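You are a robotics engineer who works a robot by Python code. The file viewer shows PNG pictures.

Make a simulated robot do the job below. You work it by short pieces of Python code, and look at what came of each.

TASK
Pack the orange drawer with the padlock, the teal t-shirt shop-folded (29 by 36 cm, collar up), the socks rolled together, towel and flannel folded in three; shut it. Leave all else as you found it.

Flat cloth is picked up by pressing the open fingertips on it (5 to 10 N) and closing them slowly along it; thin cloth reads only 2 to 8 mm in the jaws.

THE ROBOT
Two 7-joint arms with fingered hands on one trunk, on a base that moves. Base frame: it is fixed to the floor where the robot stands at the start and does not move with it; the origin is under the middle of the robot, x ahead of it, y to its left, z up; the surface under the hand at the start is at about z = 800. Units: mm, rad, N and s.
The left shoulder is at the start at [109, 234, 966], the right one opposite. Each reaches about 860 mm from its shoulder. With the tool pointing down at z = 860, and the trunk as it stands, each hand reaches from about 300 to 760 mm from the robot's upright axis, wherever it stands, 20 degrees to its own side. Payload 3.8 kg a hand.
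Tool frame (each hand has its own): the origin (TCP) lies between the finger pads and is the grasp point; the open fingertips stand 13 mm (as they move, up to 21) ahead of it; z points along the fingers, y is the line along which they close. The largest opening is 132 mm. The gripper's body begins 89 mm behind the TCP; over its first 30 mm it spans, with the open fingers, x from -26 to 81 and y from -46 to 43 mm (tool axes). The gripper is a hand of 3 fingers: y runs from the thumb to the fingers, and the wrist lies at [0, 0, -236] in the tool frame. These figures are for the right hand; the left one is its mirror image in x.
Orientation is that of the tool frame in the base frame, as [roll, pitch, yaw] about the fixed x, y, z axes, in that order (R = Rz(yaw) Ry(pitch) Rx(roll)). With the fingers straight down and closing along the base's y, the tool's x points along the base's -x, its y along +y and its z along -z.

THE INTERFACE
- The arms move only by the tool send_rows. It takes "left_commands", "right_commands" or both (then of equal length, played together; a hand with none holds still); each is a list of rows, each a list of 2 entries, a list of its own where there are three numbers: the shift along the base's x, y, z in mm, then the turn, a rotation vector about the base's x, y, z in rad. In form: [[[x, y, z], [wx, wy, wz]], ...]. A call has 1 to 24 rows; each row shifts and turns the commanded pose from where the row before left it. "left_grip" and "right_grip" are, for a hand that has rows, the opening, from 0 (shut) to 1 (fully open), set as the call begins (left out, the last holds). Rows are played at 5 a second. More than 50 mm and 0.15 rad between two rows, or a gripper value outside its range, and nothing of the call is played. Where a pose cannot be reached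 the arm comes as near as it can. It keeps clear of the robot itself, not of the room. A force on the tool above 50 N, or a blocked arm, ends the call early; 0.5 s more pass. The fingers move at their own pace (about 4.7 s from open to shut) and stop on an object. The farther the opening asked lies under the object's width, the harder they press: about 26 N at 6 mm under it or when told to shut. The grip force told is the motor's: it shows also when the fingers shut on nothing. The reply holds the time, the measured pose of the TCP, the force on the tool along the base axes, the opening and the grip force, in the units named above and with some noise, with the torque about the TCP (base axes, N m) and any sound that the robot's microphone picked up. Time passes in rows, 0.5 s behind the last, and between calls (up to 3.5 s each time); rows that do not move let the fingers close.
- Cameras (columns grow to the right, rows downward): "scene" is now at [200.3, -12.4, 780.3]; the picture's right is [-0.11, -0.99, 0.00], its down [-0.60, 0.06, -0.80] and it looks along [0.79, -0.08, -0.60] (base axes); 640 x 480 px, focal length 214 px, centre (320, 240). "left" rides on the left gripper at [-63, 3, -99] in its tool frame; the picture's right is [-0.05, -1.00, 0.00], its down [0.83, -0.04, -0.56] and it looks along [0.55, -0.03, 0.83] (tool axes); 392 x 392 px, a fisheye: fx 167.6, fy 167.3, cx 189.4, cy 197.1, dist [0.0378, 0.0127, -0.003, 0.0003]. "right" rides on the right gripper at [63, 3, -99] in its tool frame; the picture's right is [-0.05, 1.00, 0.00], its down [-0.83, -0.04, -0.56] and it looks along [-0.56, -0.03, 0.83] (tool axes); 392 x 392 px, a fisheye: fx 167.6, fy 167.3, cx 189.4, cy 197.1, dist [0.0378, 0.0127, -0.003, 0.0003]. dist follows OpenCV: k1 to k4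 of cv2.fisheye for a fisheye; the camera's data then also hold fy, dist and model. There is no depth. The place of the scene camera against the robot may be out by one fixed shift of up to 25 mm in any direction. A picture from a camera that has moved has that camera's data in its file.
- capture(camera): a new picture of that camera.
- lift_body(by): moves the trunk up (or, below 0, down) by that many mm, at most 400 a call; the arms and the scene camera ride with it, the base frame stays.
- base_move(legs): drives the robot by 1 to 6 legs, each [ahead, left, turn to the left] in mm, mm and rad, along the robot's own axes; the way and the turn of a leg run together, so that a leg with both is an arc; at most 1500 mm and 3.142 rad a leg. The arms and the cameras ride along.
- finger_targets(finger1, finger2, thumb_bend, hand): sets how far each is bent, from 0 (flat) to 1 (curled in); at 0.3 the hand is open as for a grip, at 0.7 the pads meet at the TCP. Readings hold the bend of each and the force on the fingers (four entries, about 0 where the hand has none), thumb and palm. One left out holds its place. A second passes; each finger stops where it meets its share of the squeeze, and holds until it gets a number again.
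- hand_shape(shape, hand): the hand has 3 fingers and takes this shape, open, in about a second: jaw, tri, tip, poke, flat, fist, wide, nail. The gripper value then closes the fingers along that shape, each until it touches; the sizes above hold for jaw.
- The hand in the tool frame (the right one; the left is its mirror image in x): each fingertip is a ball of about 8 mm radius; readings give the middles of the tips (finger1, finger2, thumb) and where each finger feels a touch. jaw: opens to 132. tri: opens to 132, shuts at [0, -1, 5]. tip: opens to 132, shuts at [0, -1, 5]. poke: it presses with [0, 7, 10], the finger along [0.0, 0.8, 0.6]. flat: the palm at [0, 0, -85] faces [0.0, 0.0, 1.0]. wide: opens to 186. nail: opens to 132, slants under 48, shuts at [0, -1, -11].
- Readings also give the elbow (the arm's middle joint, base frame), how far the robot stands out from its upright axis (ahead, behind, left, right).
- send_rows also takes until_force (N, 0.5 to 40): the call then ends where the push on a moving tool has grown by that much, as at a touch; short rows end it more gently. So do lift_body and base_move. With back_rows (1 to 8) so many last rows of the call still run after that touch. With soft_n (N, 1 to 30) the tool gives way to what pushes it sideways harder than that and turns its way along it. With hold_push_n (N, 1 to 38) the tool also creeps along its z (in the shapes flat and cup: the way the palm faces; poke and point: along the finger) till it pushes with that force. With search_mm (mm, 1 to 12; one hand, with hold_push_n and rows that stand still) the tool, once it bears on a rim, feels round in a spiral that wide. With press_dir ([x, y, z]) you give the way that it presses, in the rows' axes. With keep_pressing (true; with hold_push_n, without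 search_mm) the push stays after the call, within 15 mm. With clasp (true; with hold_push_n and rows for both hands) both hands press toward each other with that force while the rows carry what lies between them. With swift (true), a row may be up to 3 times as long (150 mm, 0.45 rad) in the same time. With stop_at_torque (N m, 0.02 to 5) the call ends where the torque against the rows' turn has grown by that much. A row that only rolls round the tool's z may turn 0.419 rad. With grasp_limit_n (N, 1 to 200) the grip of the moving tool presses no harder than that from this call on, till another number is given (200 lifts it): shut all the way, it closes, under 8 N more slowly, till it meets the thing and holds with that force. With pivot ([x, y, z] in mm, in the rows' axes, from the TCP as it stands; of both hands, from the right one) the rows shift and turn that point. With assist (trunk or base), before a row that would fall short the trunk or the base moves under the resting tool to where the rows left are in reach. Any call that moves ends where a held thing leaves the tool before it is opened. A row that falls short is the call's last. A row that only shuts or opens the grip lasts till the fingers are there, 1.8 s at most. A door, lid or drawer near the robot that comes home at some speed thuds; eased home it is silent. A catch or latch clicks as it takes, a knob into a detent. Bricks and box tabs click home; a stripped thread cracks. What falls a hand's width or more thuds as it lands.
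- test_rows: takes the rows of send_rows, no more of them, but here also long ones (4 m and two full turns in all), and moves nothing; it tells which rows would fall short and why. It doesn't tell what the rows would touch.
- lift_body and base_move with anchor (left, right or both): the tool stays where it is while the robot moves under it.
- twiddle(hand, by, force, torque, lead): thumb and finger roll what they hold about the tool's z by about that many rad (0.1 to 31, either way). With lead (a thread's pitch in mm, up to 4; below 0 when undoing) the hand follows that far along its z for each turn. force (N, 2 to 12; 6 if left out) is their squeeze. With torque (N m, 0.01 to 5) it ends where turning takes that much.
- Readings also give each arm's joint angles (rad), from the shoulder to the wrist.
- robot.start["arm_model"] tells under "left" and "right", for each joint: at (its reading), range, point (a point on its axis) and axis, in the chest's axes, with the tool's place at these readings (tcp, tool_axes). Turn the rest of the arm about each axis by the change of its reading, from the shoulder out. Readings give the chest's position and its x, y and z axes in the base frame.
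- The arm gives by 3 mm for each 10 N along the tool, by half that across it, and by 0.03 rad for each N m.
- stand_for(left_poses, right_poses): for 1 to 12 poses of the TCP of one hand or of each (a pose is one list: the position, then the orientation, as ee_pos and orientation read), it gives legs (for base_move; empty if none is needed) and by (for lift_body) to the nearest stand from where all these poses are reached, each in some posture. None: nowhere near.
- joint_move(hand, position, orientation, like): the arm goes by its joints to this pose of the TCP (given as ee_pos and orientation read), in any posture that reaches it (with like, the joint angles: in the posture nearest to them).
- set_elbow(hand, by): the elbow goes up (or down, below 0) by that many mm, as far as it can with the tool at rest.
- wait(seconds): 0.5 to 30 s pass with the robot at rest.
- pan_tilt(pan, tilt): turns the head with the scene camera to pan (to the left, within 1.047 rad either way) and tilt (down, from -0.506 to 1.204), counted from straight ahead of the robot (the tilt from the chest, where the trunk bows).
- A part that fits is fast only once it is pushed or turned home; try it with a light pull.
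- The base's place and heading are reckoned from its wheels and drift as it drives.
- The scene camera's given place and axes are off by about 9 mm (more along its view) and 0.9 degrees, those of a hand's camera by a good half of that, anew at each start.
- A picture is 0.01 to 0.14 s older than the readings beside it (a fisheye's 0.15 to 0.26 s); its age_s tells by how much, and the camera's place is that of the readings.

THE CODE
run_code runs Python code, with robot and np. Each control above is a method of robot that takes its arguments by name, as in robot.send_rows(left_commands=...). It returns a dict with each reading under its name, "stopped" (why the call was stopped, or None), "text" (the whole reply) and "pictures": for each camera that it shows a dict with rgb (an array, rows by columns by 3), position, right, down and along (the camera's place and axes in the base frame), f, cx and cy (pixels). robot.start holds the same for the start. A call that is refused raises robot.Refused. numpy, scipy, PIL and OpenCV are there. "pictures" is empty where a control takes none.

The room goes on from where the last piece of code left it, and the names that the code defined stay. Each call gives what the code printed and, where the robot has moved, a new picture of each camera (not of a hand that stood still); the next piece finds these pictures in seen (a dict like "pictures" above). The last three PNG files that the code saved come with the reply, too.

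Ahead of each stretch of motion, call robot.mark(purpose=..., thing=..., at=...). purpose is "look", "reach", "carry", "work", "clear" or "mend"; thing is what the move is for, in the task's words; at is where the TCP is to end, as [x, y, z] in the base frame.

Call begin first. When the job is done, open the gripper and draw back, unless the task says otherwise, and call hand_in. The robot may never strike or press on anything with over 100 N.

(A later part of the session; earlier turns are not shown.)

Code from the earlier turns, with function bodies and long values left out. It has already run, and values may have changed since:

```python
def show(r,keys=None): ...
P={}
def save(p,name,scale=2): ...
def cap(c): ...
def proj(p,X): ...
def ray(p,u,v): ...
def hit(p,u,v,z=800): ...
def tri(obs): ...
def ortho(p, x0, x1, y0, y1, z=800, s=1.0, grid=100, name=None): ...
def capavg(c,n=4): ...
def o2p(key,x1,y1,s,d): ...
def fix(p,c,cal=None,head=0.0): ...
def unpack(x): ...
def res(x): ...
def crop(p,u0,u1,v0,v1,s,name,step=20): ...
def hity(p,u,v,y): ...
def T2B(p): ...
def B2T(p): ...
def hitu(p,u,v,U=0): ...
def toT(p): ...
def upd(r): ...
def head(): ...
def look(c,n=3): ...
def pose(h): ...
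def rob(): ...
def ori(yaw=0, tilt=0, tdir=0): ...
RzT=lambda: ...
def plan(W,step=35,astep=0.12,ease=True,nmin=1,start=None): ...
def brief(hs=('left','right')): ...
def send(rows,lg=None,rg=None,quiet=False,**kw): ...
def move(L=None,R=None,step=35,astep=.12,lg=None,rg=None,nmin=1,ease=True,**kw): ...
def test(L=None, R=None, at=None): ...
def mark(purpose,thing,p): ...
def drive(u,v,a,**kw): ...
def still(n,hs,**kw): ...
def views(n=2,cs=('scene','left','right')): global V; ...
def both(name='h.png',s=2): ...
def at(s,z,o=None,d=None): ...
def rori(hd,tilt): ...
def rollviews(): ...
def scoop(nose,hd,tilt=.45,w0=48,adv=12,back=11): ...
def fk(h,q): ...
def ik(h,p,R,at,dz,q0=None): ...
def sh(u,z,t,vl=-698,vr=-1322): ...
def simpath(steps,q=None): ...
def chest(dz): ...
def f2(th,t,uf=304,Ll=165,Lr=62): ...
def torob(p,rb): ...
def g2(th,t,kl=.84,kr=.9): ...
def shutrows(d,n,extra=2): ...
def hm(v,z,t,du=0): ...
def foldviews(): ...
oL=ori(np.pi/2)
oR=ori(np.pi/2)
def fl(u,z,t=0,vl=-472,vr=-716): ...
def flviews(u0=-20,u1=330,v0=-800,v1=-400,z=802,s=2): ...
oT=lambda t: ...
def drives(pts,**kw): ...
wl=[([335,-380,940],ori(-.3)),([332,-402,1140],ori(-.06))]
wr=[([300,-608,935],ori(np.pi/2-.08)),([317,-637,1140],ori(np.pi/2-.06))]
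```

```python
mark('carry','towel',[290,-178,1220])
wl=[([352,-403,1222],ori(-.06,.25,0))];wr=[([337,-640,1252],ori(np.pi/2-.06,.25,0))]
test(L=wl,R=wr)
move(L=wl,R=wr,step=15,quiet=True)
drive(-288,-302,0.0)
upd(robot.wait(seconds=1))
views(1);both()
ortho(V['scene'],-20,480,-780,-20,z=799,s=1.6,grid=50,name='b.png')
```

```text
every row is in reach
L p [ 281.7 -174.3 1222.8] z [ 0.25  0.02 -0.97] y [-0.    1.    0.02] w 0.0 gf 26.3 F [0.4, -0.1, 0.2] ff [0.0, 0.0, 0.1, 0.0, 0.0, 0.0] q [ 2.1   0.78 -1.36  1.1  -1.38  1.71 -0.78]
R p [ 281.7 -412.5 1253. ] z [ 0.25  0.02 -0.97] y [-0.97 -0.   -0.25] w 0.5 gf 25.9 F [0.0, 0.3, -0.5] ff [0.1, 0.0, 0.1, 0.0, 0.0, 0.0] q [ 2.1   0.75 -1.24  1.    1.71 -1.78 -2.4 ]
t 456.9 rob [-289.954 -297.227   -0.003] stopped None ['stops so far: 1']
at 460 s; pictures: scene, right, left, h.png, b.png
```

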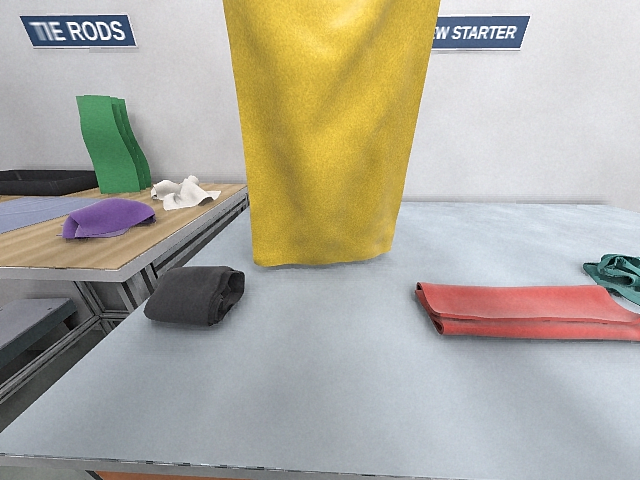

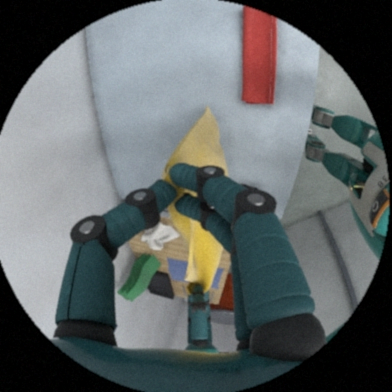

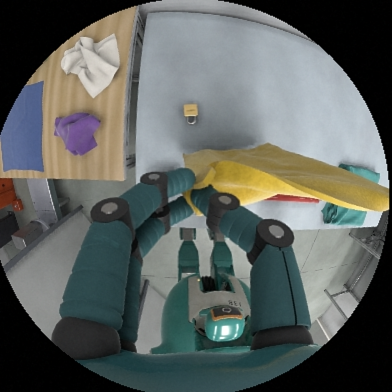

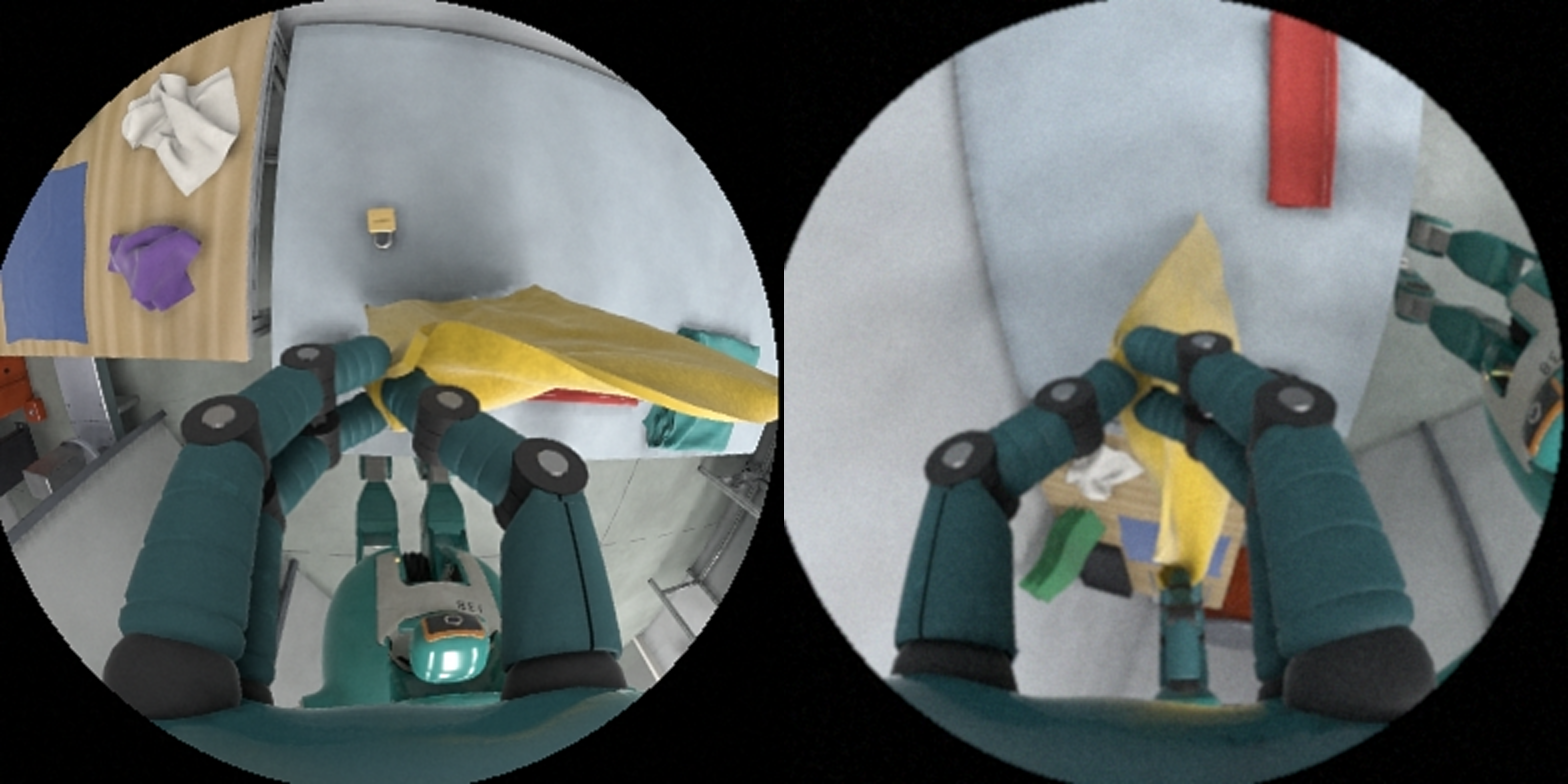

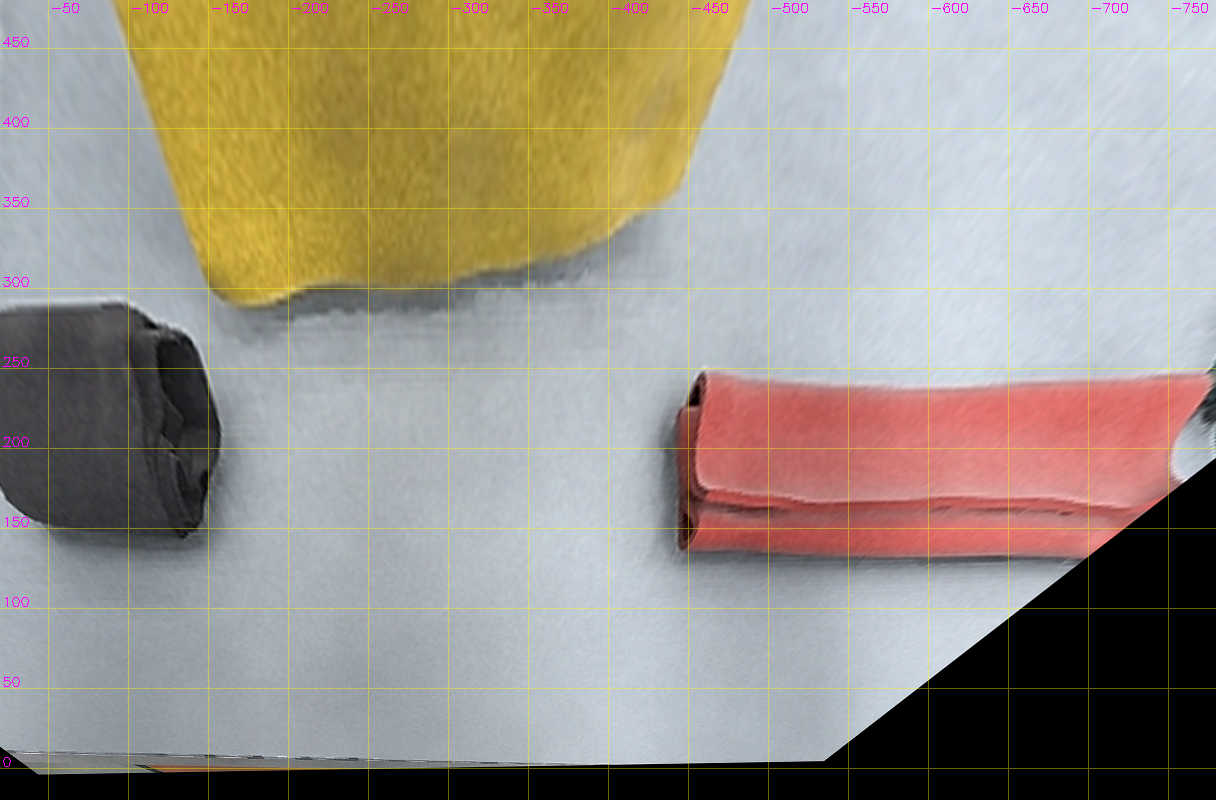

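```python
print(tri([(V['scene'],253,261),(V['left'],183,152.5)]))
print(tri([(V['scene'],391,250),(V['right'],208,107),(V['left'],267,142.5)]))
print(hit(V['right'],246,103,805),hit(V['right'],272,102,805))
def tw(u,z,tl=0,tr=0,dz=22,du=0,vl=-177,vr=-416):
    return ([u+du,vl,z-dz],ori(0,abs(tl),0 if tl>0 else np.pi)),([u,vr,z],ori(np.pi/2,abs(tr),0 if tr>0 else np.pi))
w=[tw(300,1240,.25,.25),tw(150,1100,.1,.1),tw(10,975),tw(60,910,0,-.2),tw(140,835,0,-.5,0)]
test([a for a,b in w],[b for a,b in w])
```

```text
(array([ 280.074, -156.255,  817.443]), [0.14649046073372118, 0.14649046073374503])
(array([ 332.826, -432.627,  810.589]), [4.439288997898848, 7.494761683556503, 7.452096909728729])
[ 214.366 -453.273  805.   ] [ 136.928 -462.893  805.   ]
every row is in reach
at 462 s; pictures: scene
```

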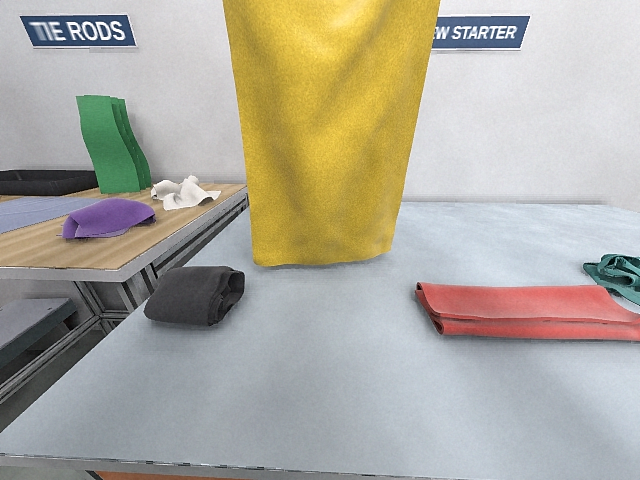

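```python
mark('work','towel',[35,-179,965])
w=[tw(316,1246,.3,.3,30,8,-179,-417),tw(303,1226,.3,.3,30,8,-179,-417),tw(170,1108,.15,.15,28,4,-179,-417),tw(40,992,0,0,26,0,-179,-417)]
test([a for a,b in w],[b for a,b in w])
move(L=[a for a,b in w],R=[b for a,b in w],step=20)
upd(robot.pan_tilt(pan=0.0,tilt=0.75))
flviews(-20,400,-500,-100)
```

```text
every row is in reach
L p [  39.1 -178.2  965.9] z [-0. -0. -1.] y [ 0.  1. -0.] w 0.0 gf 26.2 F [0.3, -0.6, 0.2] ff [0.0, 0.0, 0.1, 0.0, 0.0, 0.1] q [ 1.72  1.04 -1.46  2.24 -1.47  1.36 -0.03]
R p [  39.9 -415.5  992.6] z [ 0. -0. -1.] y [-1. -0. -0.] w 0.5 gf 26.4 F [-0.3, 0.2, 0.0] ff [0.1, 0.0, 0.1, 0.0, 0.0, 0.0] q [ 1.68  1.04 -1.31  2.23  1.71 -1.48 -1.6 ]
t 467.2 rob [-286.305 -300.847    0.001] stopped None ["left joints allow a turn about the tool's z of: [2.967, -2.967]", "right joints allow a turn about the tool's z of: [4.712, -1.396]", 'stops so far: 1']
at 469 s; pictures: scene, right, left, h.png, a.png, b.png
```

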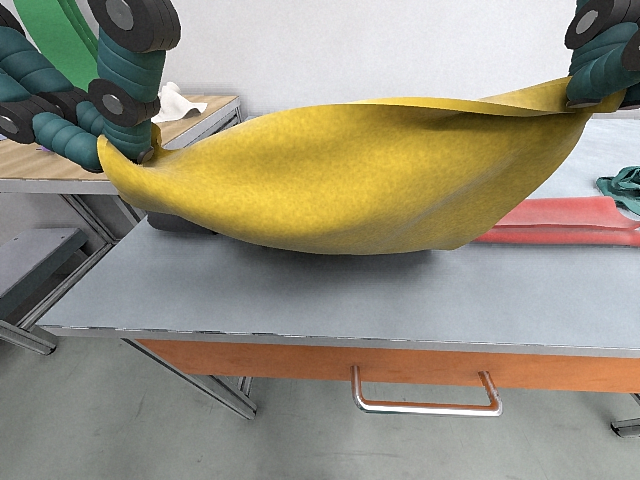

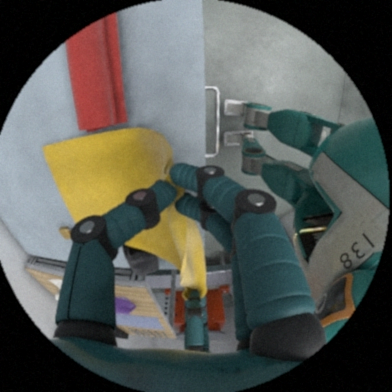

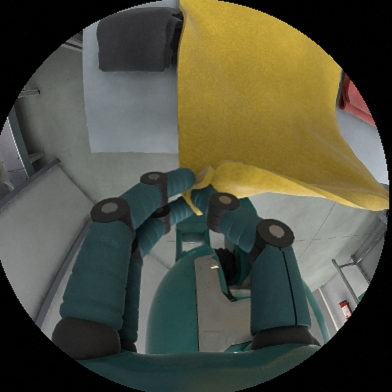

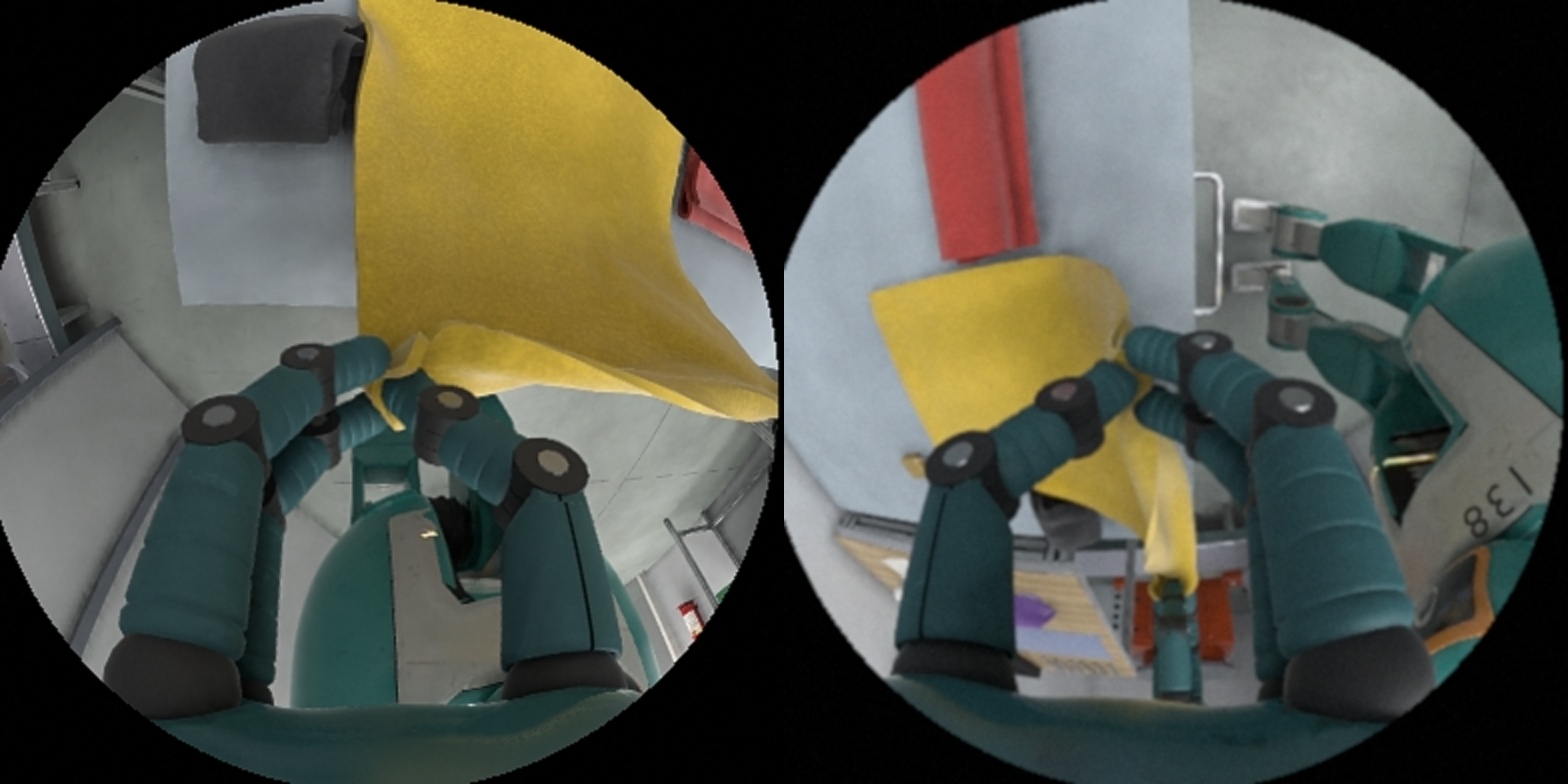

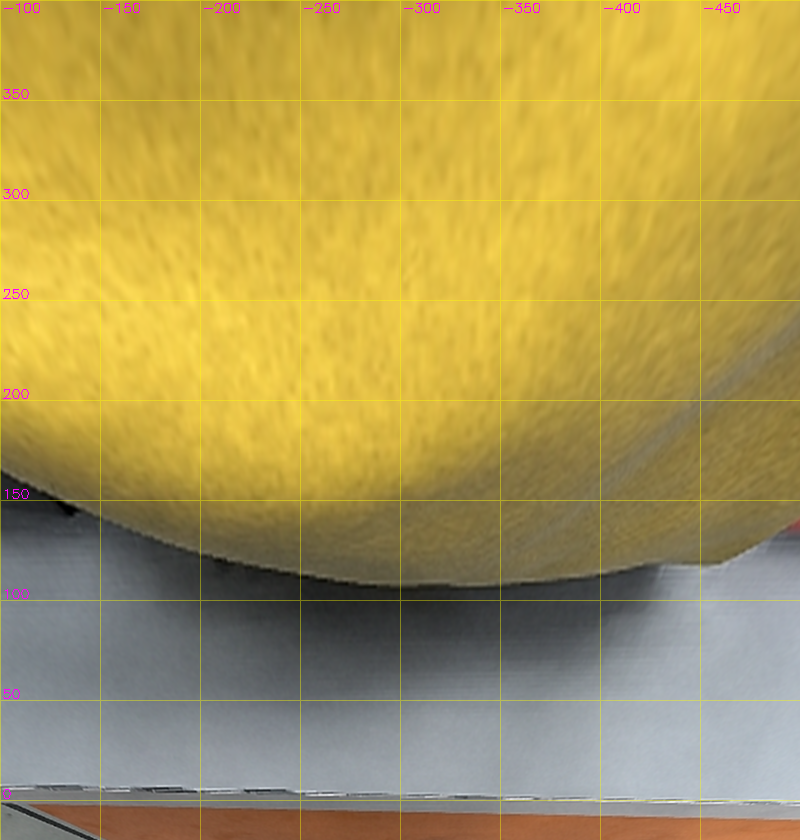

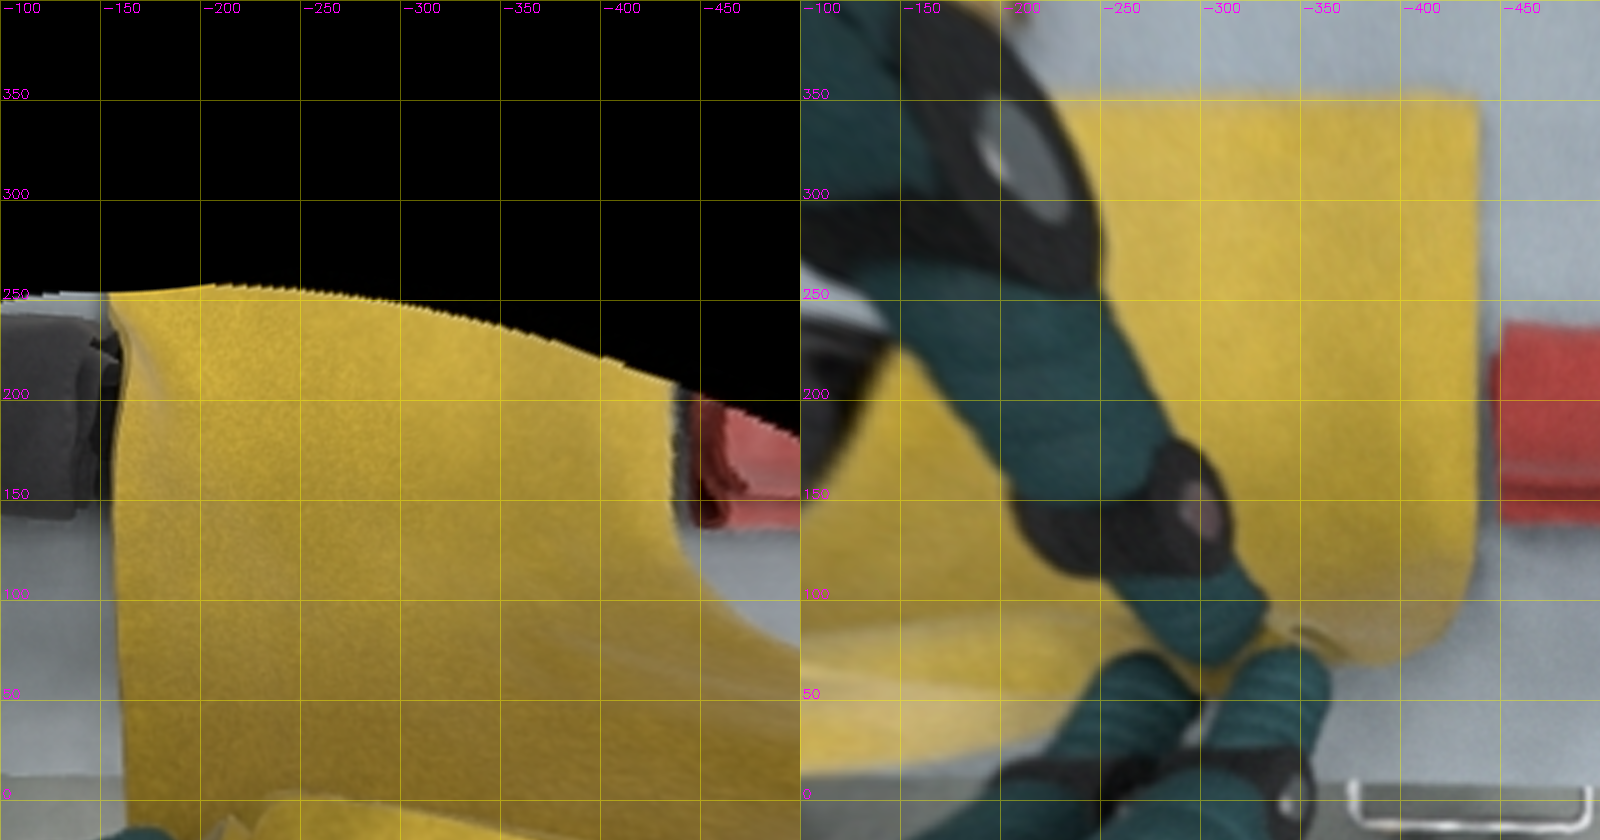

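```python
mark('work','towel',[172,-180,838])
wl=[([46,-179,925],ori(0,0,0)),([108,-180,878],ori(0,.15,np.pi/2)),([170,-181,838],ori(0,.3,np.pi/2))]
wr=[([46,-417,944],ori(np.pi/2,.1,np.pi)),([108,-417,884],ori(np.pi/2,.35,np.pi)),([170,-417,833],ori(np.pi/2,.6,np.pi))]
test(L=wl,R=wr)
move(L=wl,R=wr,step=16)
flviews(-20,400,-500,-100)
```

```text
every row is in reach
L p [ 170.4 -181.3  838.1] z [ 0.    0.3  -0.95] y [-0.    0.95  0.3 ] w 0.0 gf 26.6 F [-0.1, -0.2, 0.6] ff [0.0, 0.0, 0.0, 0.1, 0.1, 0.1] q [ 1.62  0.6  -1.67  1.52 -1.65  1.45 -0.29]
R p [ 169.8 -417.2  832.5] z [-0.56  0.   -0.83] y [-0.83  0.    0.56] w 0.5 gf 25.8 F [-0.8, 0.1, -0.1] ff [0.0, 0.1, 0.0, 0.1, 0.0, 0.1] q [ 1.45  0.41 -1.44  0.71  1.9  -1.78 -2.56]
t 472.1 rob [-286.319 -300.748    0.001] stopped None ["left joints allow a turn about the tool's z of: [2.618, -3.316]", "right joints allow a turn about the tool's z of: [5.76, -0.349]", 'stops so far: 1']
at 474 s; pictures: scene, right, left, h.png, a.png, b.png
```

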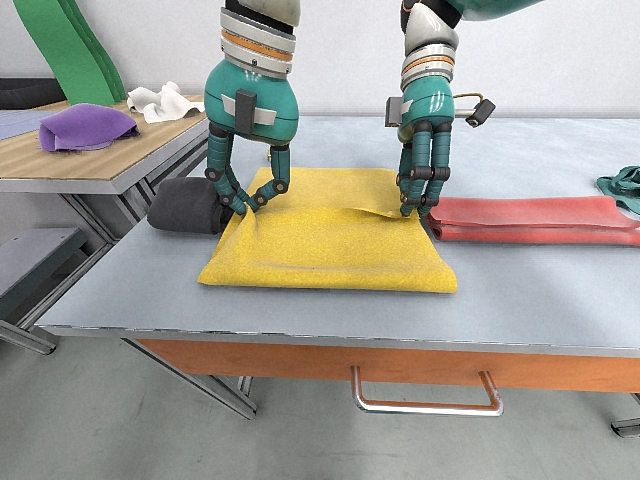

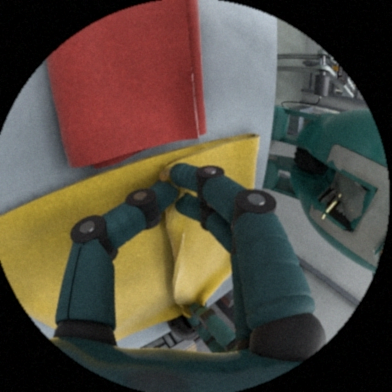

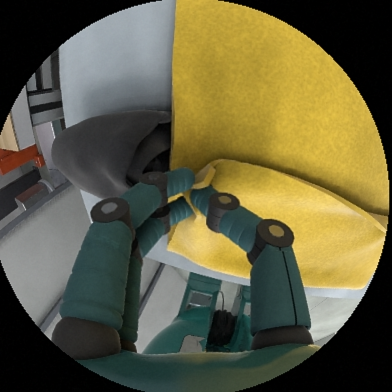

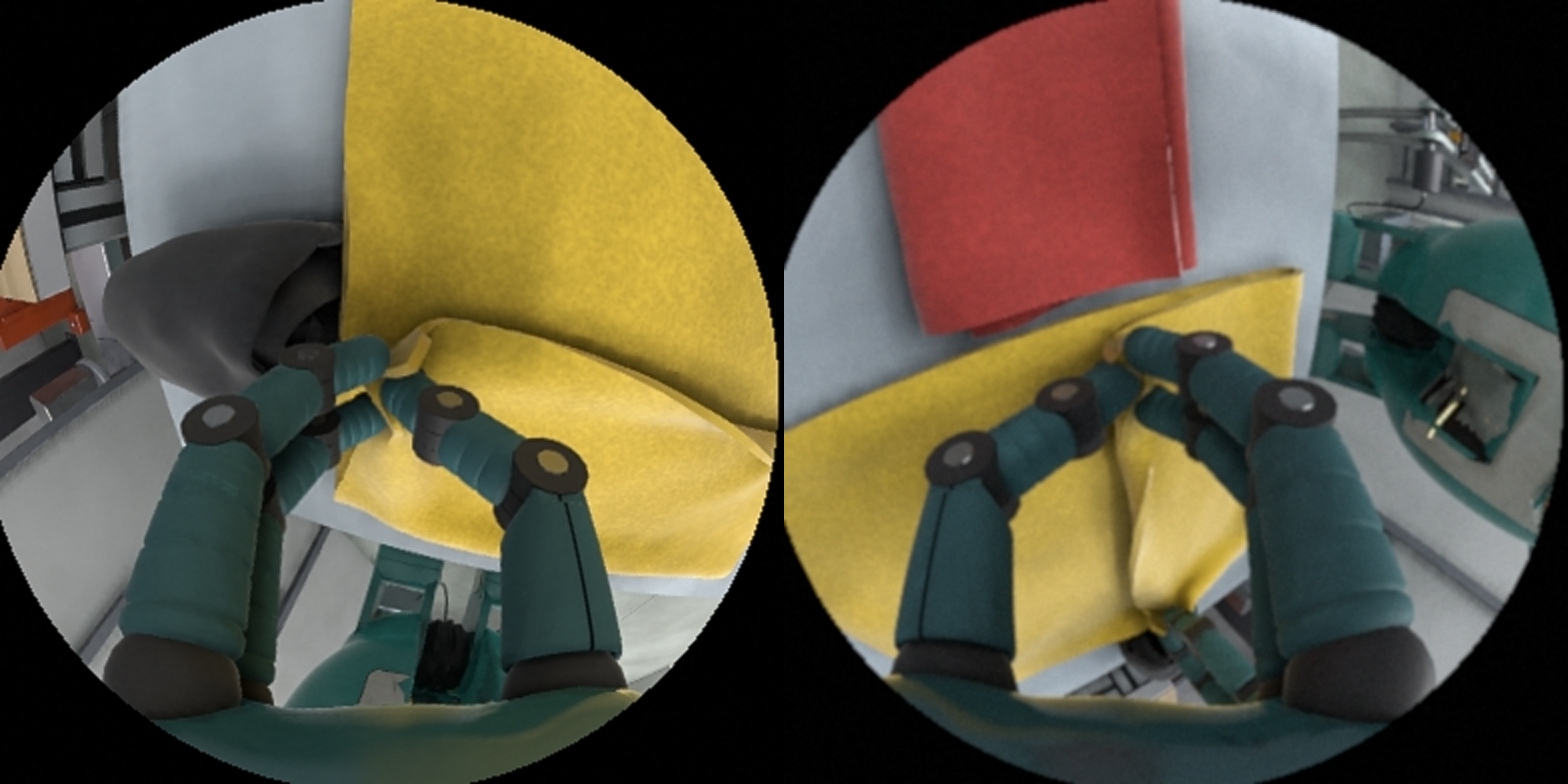

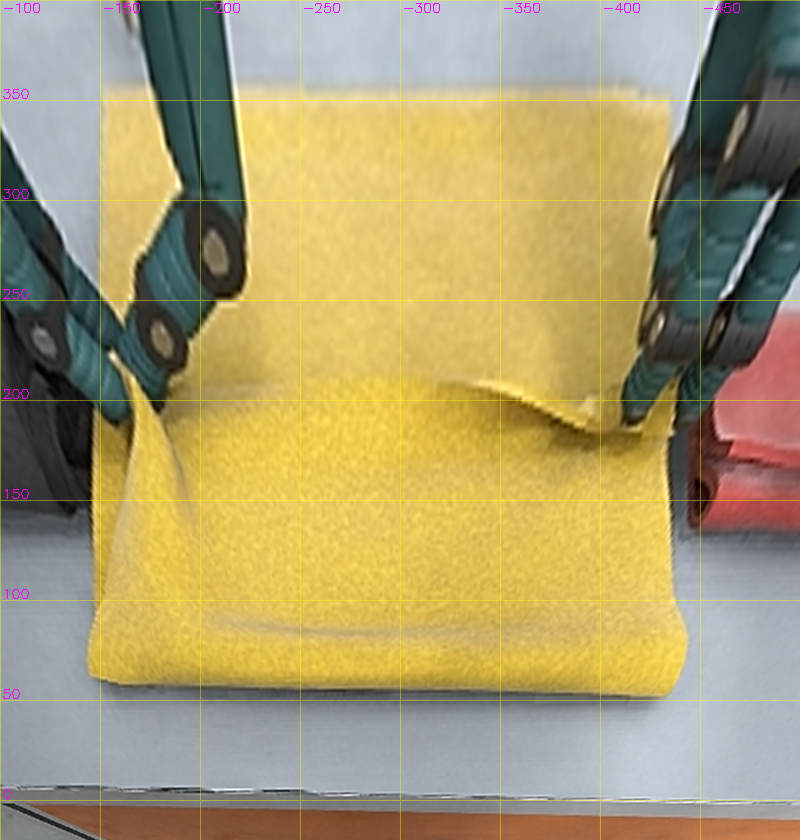

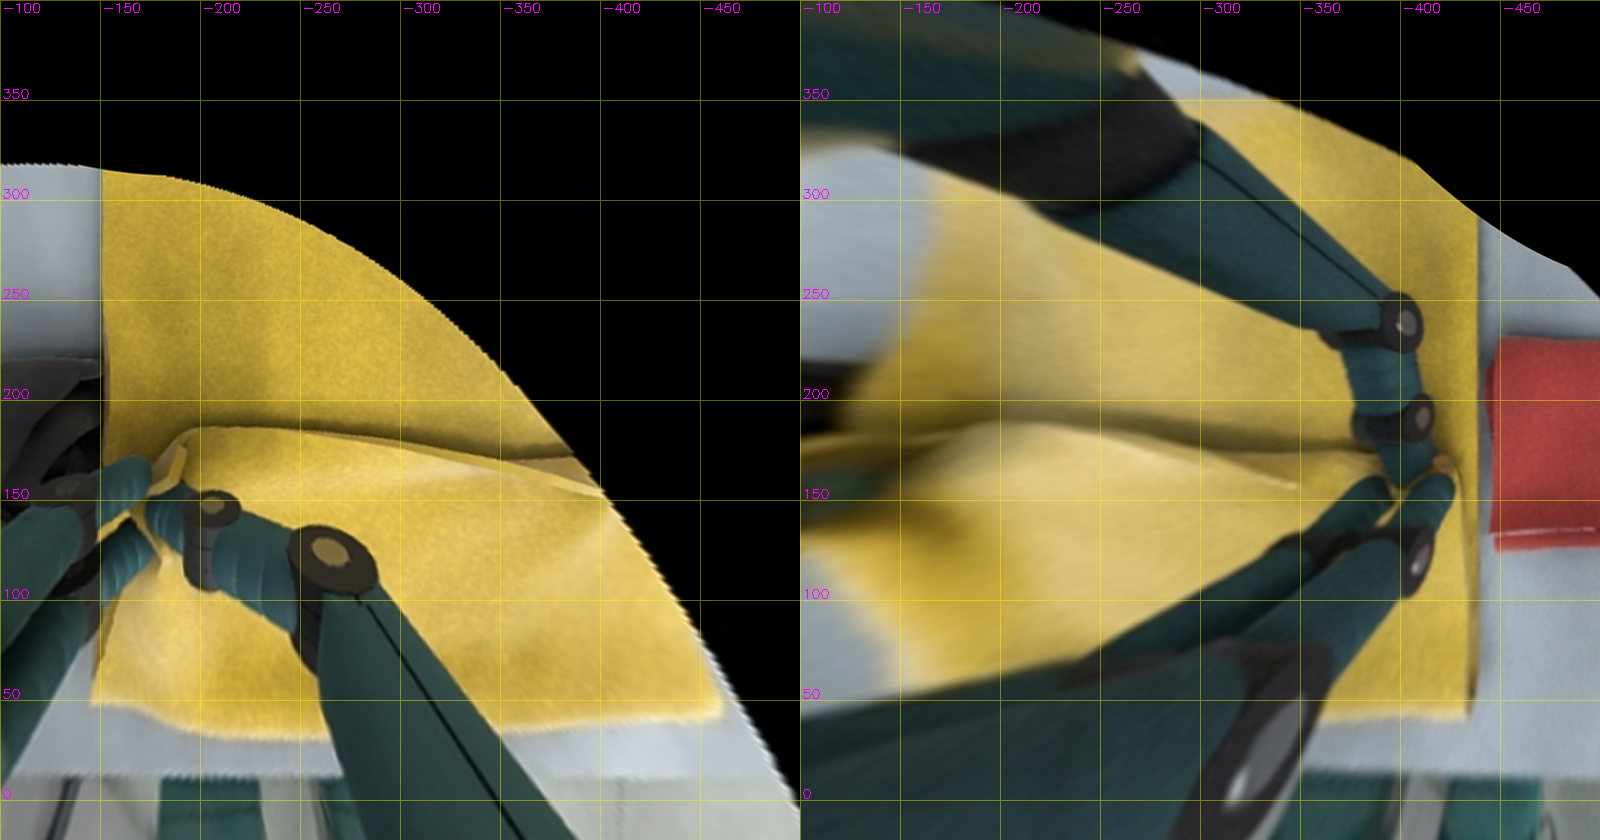

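```python
mark('clear','towel',[260,-180,890])
move(L=[([178,-179,833],ori(0,.3,np.pi/2))],R=[([180,-417,827],ori(np.pi/2,.45,np.pi))],nmin=3,ease=False,quiet=True)
move(L=[([180,-179,838],ori(0,.3,np.pi/2))],R=[([188,-417,825],ori(np.pi/2,.25,np.pi))],lg=16/132,rg=15/132,nmin=5,ease=False,quiet=True)
mark('reach','towel',[331,-173,812])
wl=[([190,-180,865],ori(0,.25,np.pi/2)),([215,-182,895],ori(.3,.15,np.pi/2)),([315,-176,885],oL)]
wr=[([212,-417,825],ori(np.pi/2,.05,np.pi)),([240,-417,830],oR),([315,-416,880],oR)]
test(L=wl,R=wr)
move(L=wl,R=wr,step=14)
flviews(-20,400,-500,-100)
```

```text
every row is in reach
L p [ 315.9 -176.5  884.8] z [-0.  0. -1.] y [-1. -0.  0.] w 16.9 gf 0.1 F [0.1, -0.5, 0.2] ff [0.1, 0.1, 0.1, 0.0, 0.0, 0.0] q [ 1.61  0.5  -1.49  0.79 -1.44  1.38  0.61]
R p [ 315.1 -415.8  879.7] z [-0.  0. -1.] y [-1.  0.  0.] w 15.3 gf 0.0 F [-0.6, -0.3, -0.3] ff [0.1, 0.0, 0.0, 0.1, 0.0, 0.0] q [ 1.58  0.48 -1.43  0.78  1.65 -1.4  -2.53]
t 480.8 rob [-286.319 -300.748    0.001] stopped None ["left joints allow a turn about the tool's z of: [3.491, -2.443]", "right joints allow a turn about the tool's z of: [5.585, -0.349]", 'stops so far: 1']
at 481 s; pictures: scene, right, left, h.png, a.png, b.png
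```

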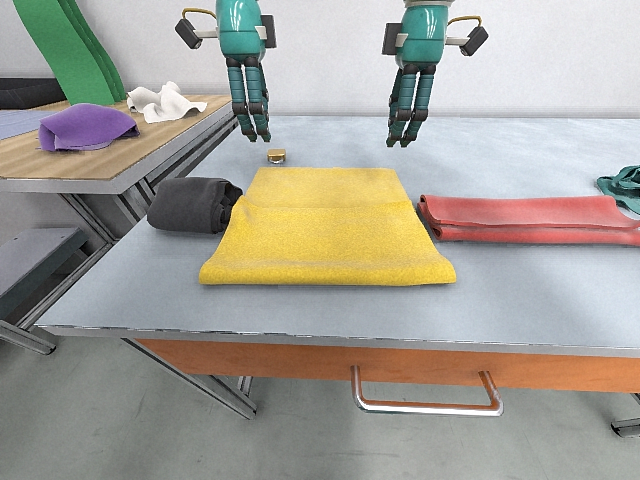

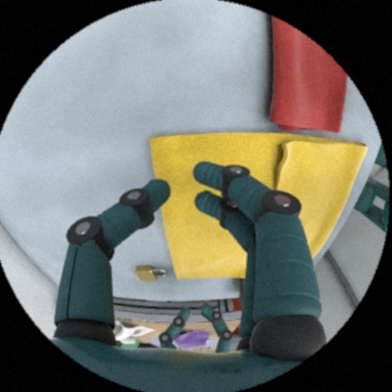

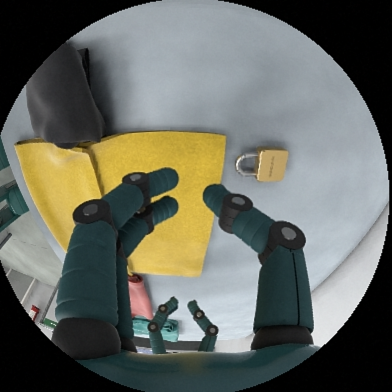

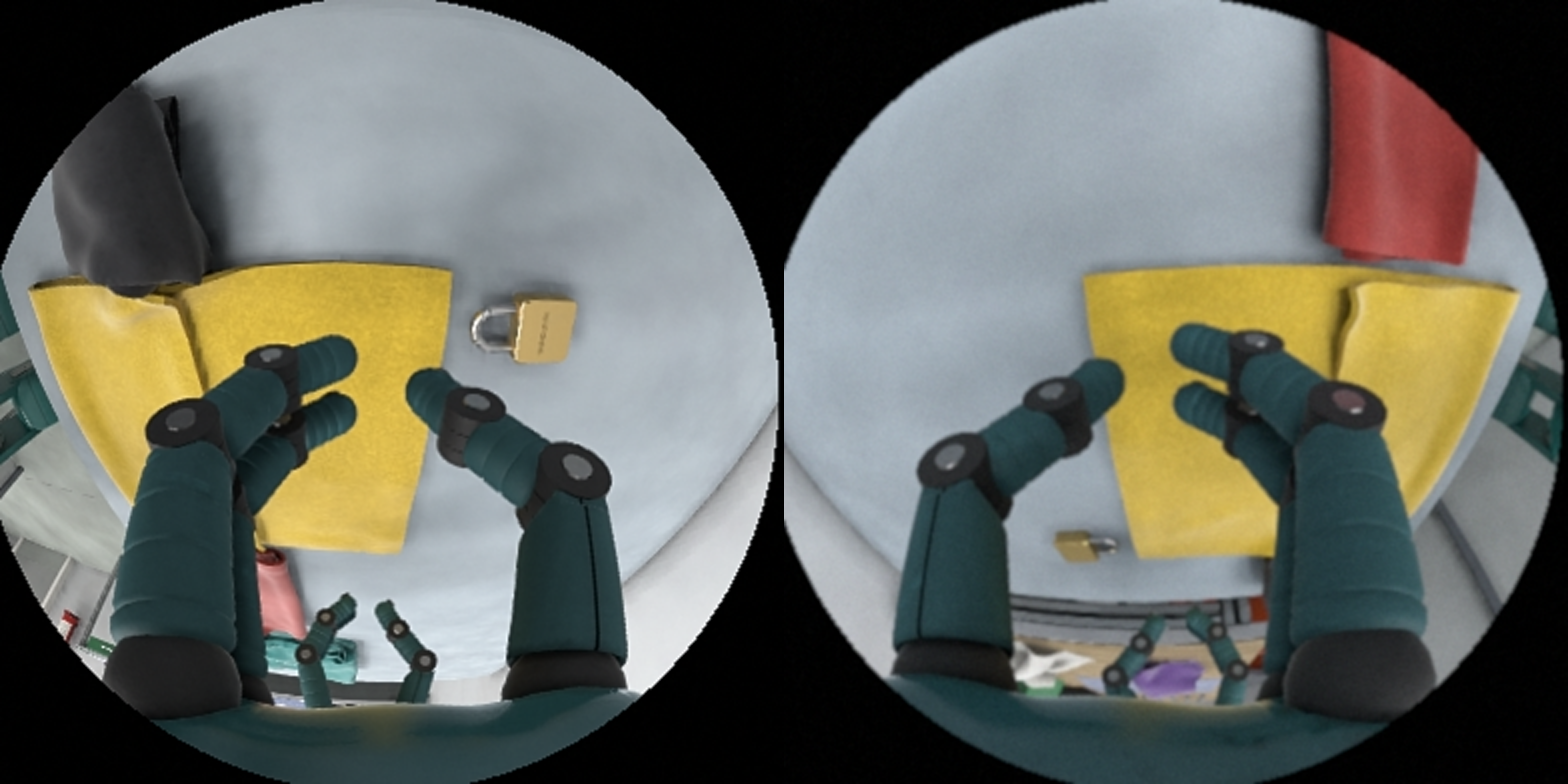

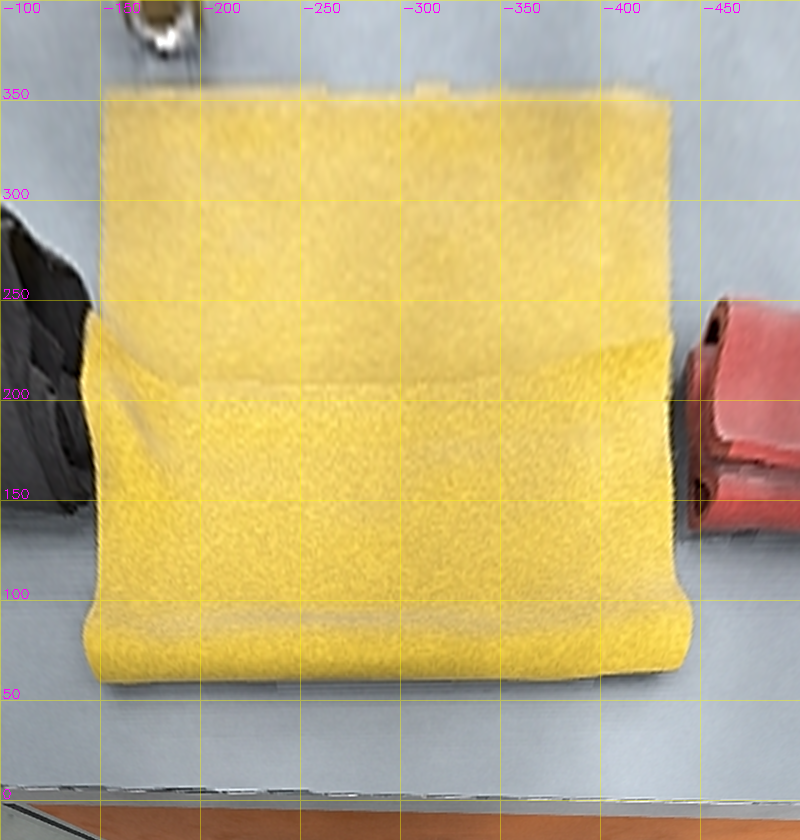

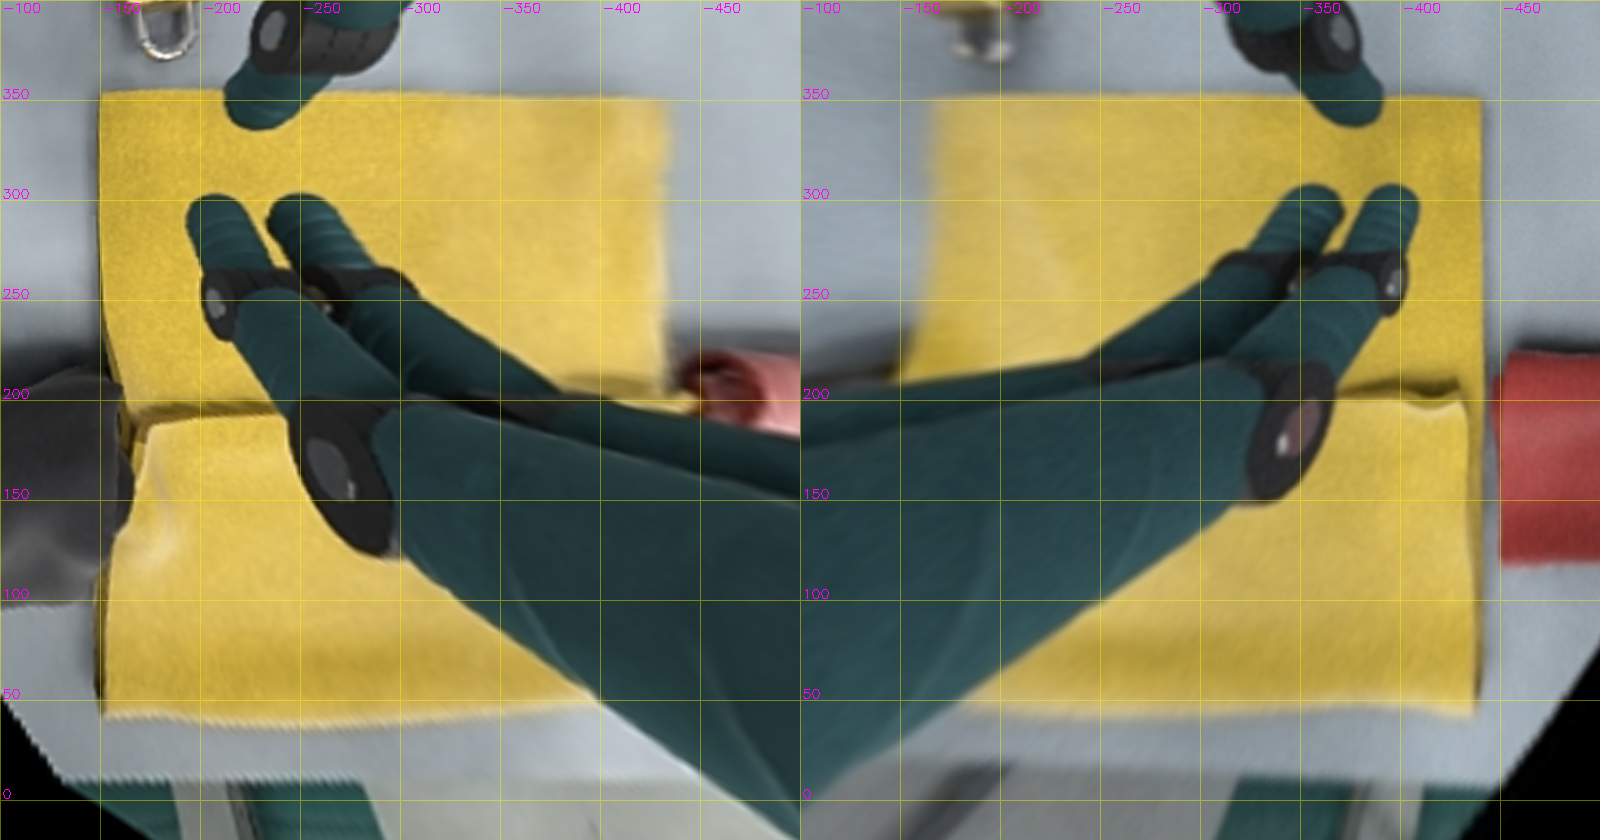

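```python
move(L=[[330,-172,821]],R=[[327,-419,824]],lg=22/132,rg=22/132,step=18,quiet=True)
still(6,['left','right'],hold_push_n=8)
still(7,['left','right'],hold_push_n=8,lg=0,rg=0)
mark('work','towel',[212,-177,918])
move(L=[[322,-173,828],([270,-175,872],ori(np.pi/2,.05,0)),([215,-177,916],ori(np.pi/2,.12,0))],R=[[320,-419,830],([269,-419,873],ori(np.pi/2,.05,0)),([215,-419,917],ori(np.pi/2,.12,0))],step=16)
flviews(-20,400,-500,-100)
```

```text
L p [ 329.4 -171.3  814.8] z [ 0.    0.01 -1.  ] y [-1.  0. -0.] w 21.8 gf 0.1 F [0.0, 0.3, 10.5] ff [0.1, 0.0, 0.1, 0.0, 0.1, 0.1] q [ 1.52  0.27 -1.5   0.36 -1.44  1.31  0.38]
R p [ 326.7 -419.6  815.1] z [ 0.01  0.   -1.  ] y [-1.    0.   -0.01] w 23.7 gf 0.0 F [-0.3, -1.0, 10.6] ff [0.1, 0.0, 0.0, 0.1, 0.0, 0.0] q [ 1.5   0.3  -1.41  0.43  1.61 -1.32 -2.72]
t 484.2 rob [-286.319 -300.748    0.001] stopped None ["left joints allow a turn about the tool's z of: [3.316, -2.793]", "right joints allow a turn about the tool's z of: [5.585, -0.175]", 'stops so far: 1']
L p [ 330.  -171.6  814.6] z [ 0.  0. -1.] y [-1.  0. -0.] w 0.0 gf 26.4 F [-0.1, 0.5, 8.9] ff [0.0, 0.1, 0.0, 0.0, 0.0, 0.1] q [ 1.52  0.27 -1.5   0.36 -1.44  1.31  0.38]
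R p [ 326.9 -418.4  814.4] z [ 0.01  0.01 -1.  ] y [-1.   -0.   -0.01] w 0.0 gf 26.2 F [-1.6, 0.9, 8.8] ff [0.1, 0.0, 0.0, 0.0, 0.0, 0.0] q [ 1.5   0.29 -1.41  0.43  1.61 -1.31 -2.72]
t 487.1 rob [-286.319 -300.748    0.001] stopped None ["left joints allow a turn about the tool's z of: [3.316, -2.793]", "right joints allow a turn about the tool's z of: [5.934, -0.175]", 'stops so far: 1']
L p [ 214.1 -176.5  911.4] z [ 0.12  0.   -0.99] y [-0.99 -0.   -0.12] w 0.0 gf 3.4 F [0.5, -0.4, 0.4] ff [0.1, 0.0, 0.0, 0.1, 0.0, 0.0] q [ 1.64  0.85 -1.53  1.64 -1.6   1.26  1.14]
R p [ 215.3 -419.5  913.1] z [ 0.12 -0.   -0.99] y [-0.99  0.   -0.12] w 2.3 gf 3.1 F [0.1, -0.1, -0.3] ff [0.0, 0.0, 0.0, 0.0, 0.0, 0.0] q [ 1.57  0.84 -1.42  1.63  1.48 -1.35 -2.01]
t 490.0 rob [-286.319 -300.748    0.001] stopped None ["left joints allow a turn about the tool's z of: [4.014, -1.745]", "right joints allow a turn about the tool's z of: [5.061, -0.873]", 'stops so far: 1']
at 490 s; pictures: scene, right, left, h.png, a.png, b.png
```

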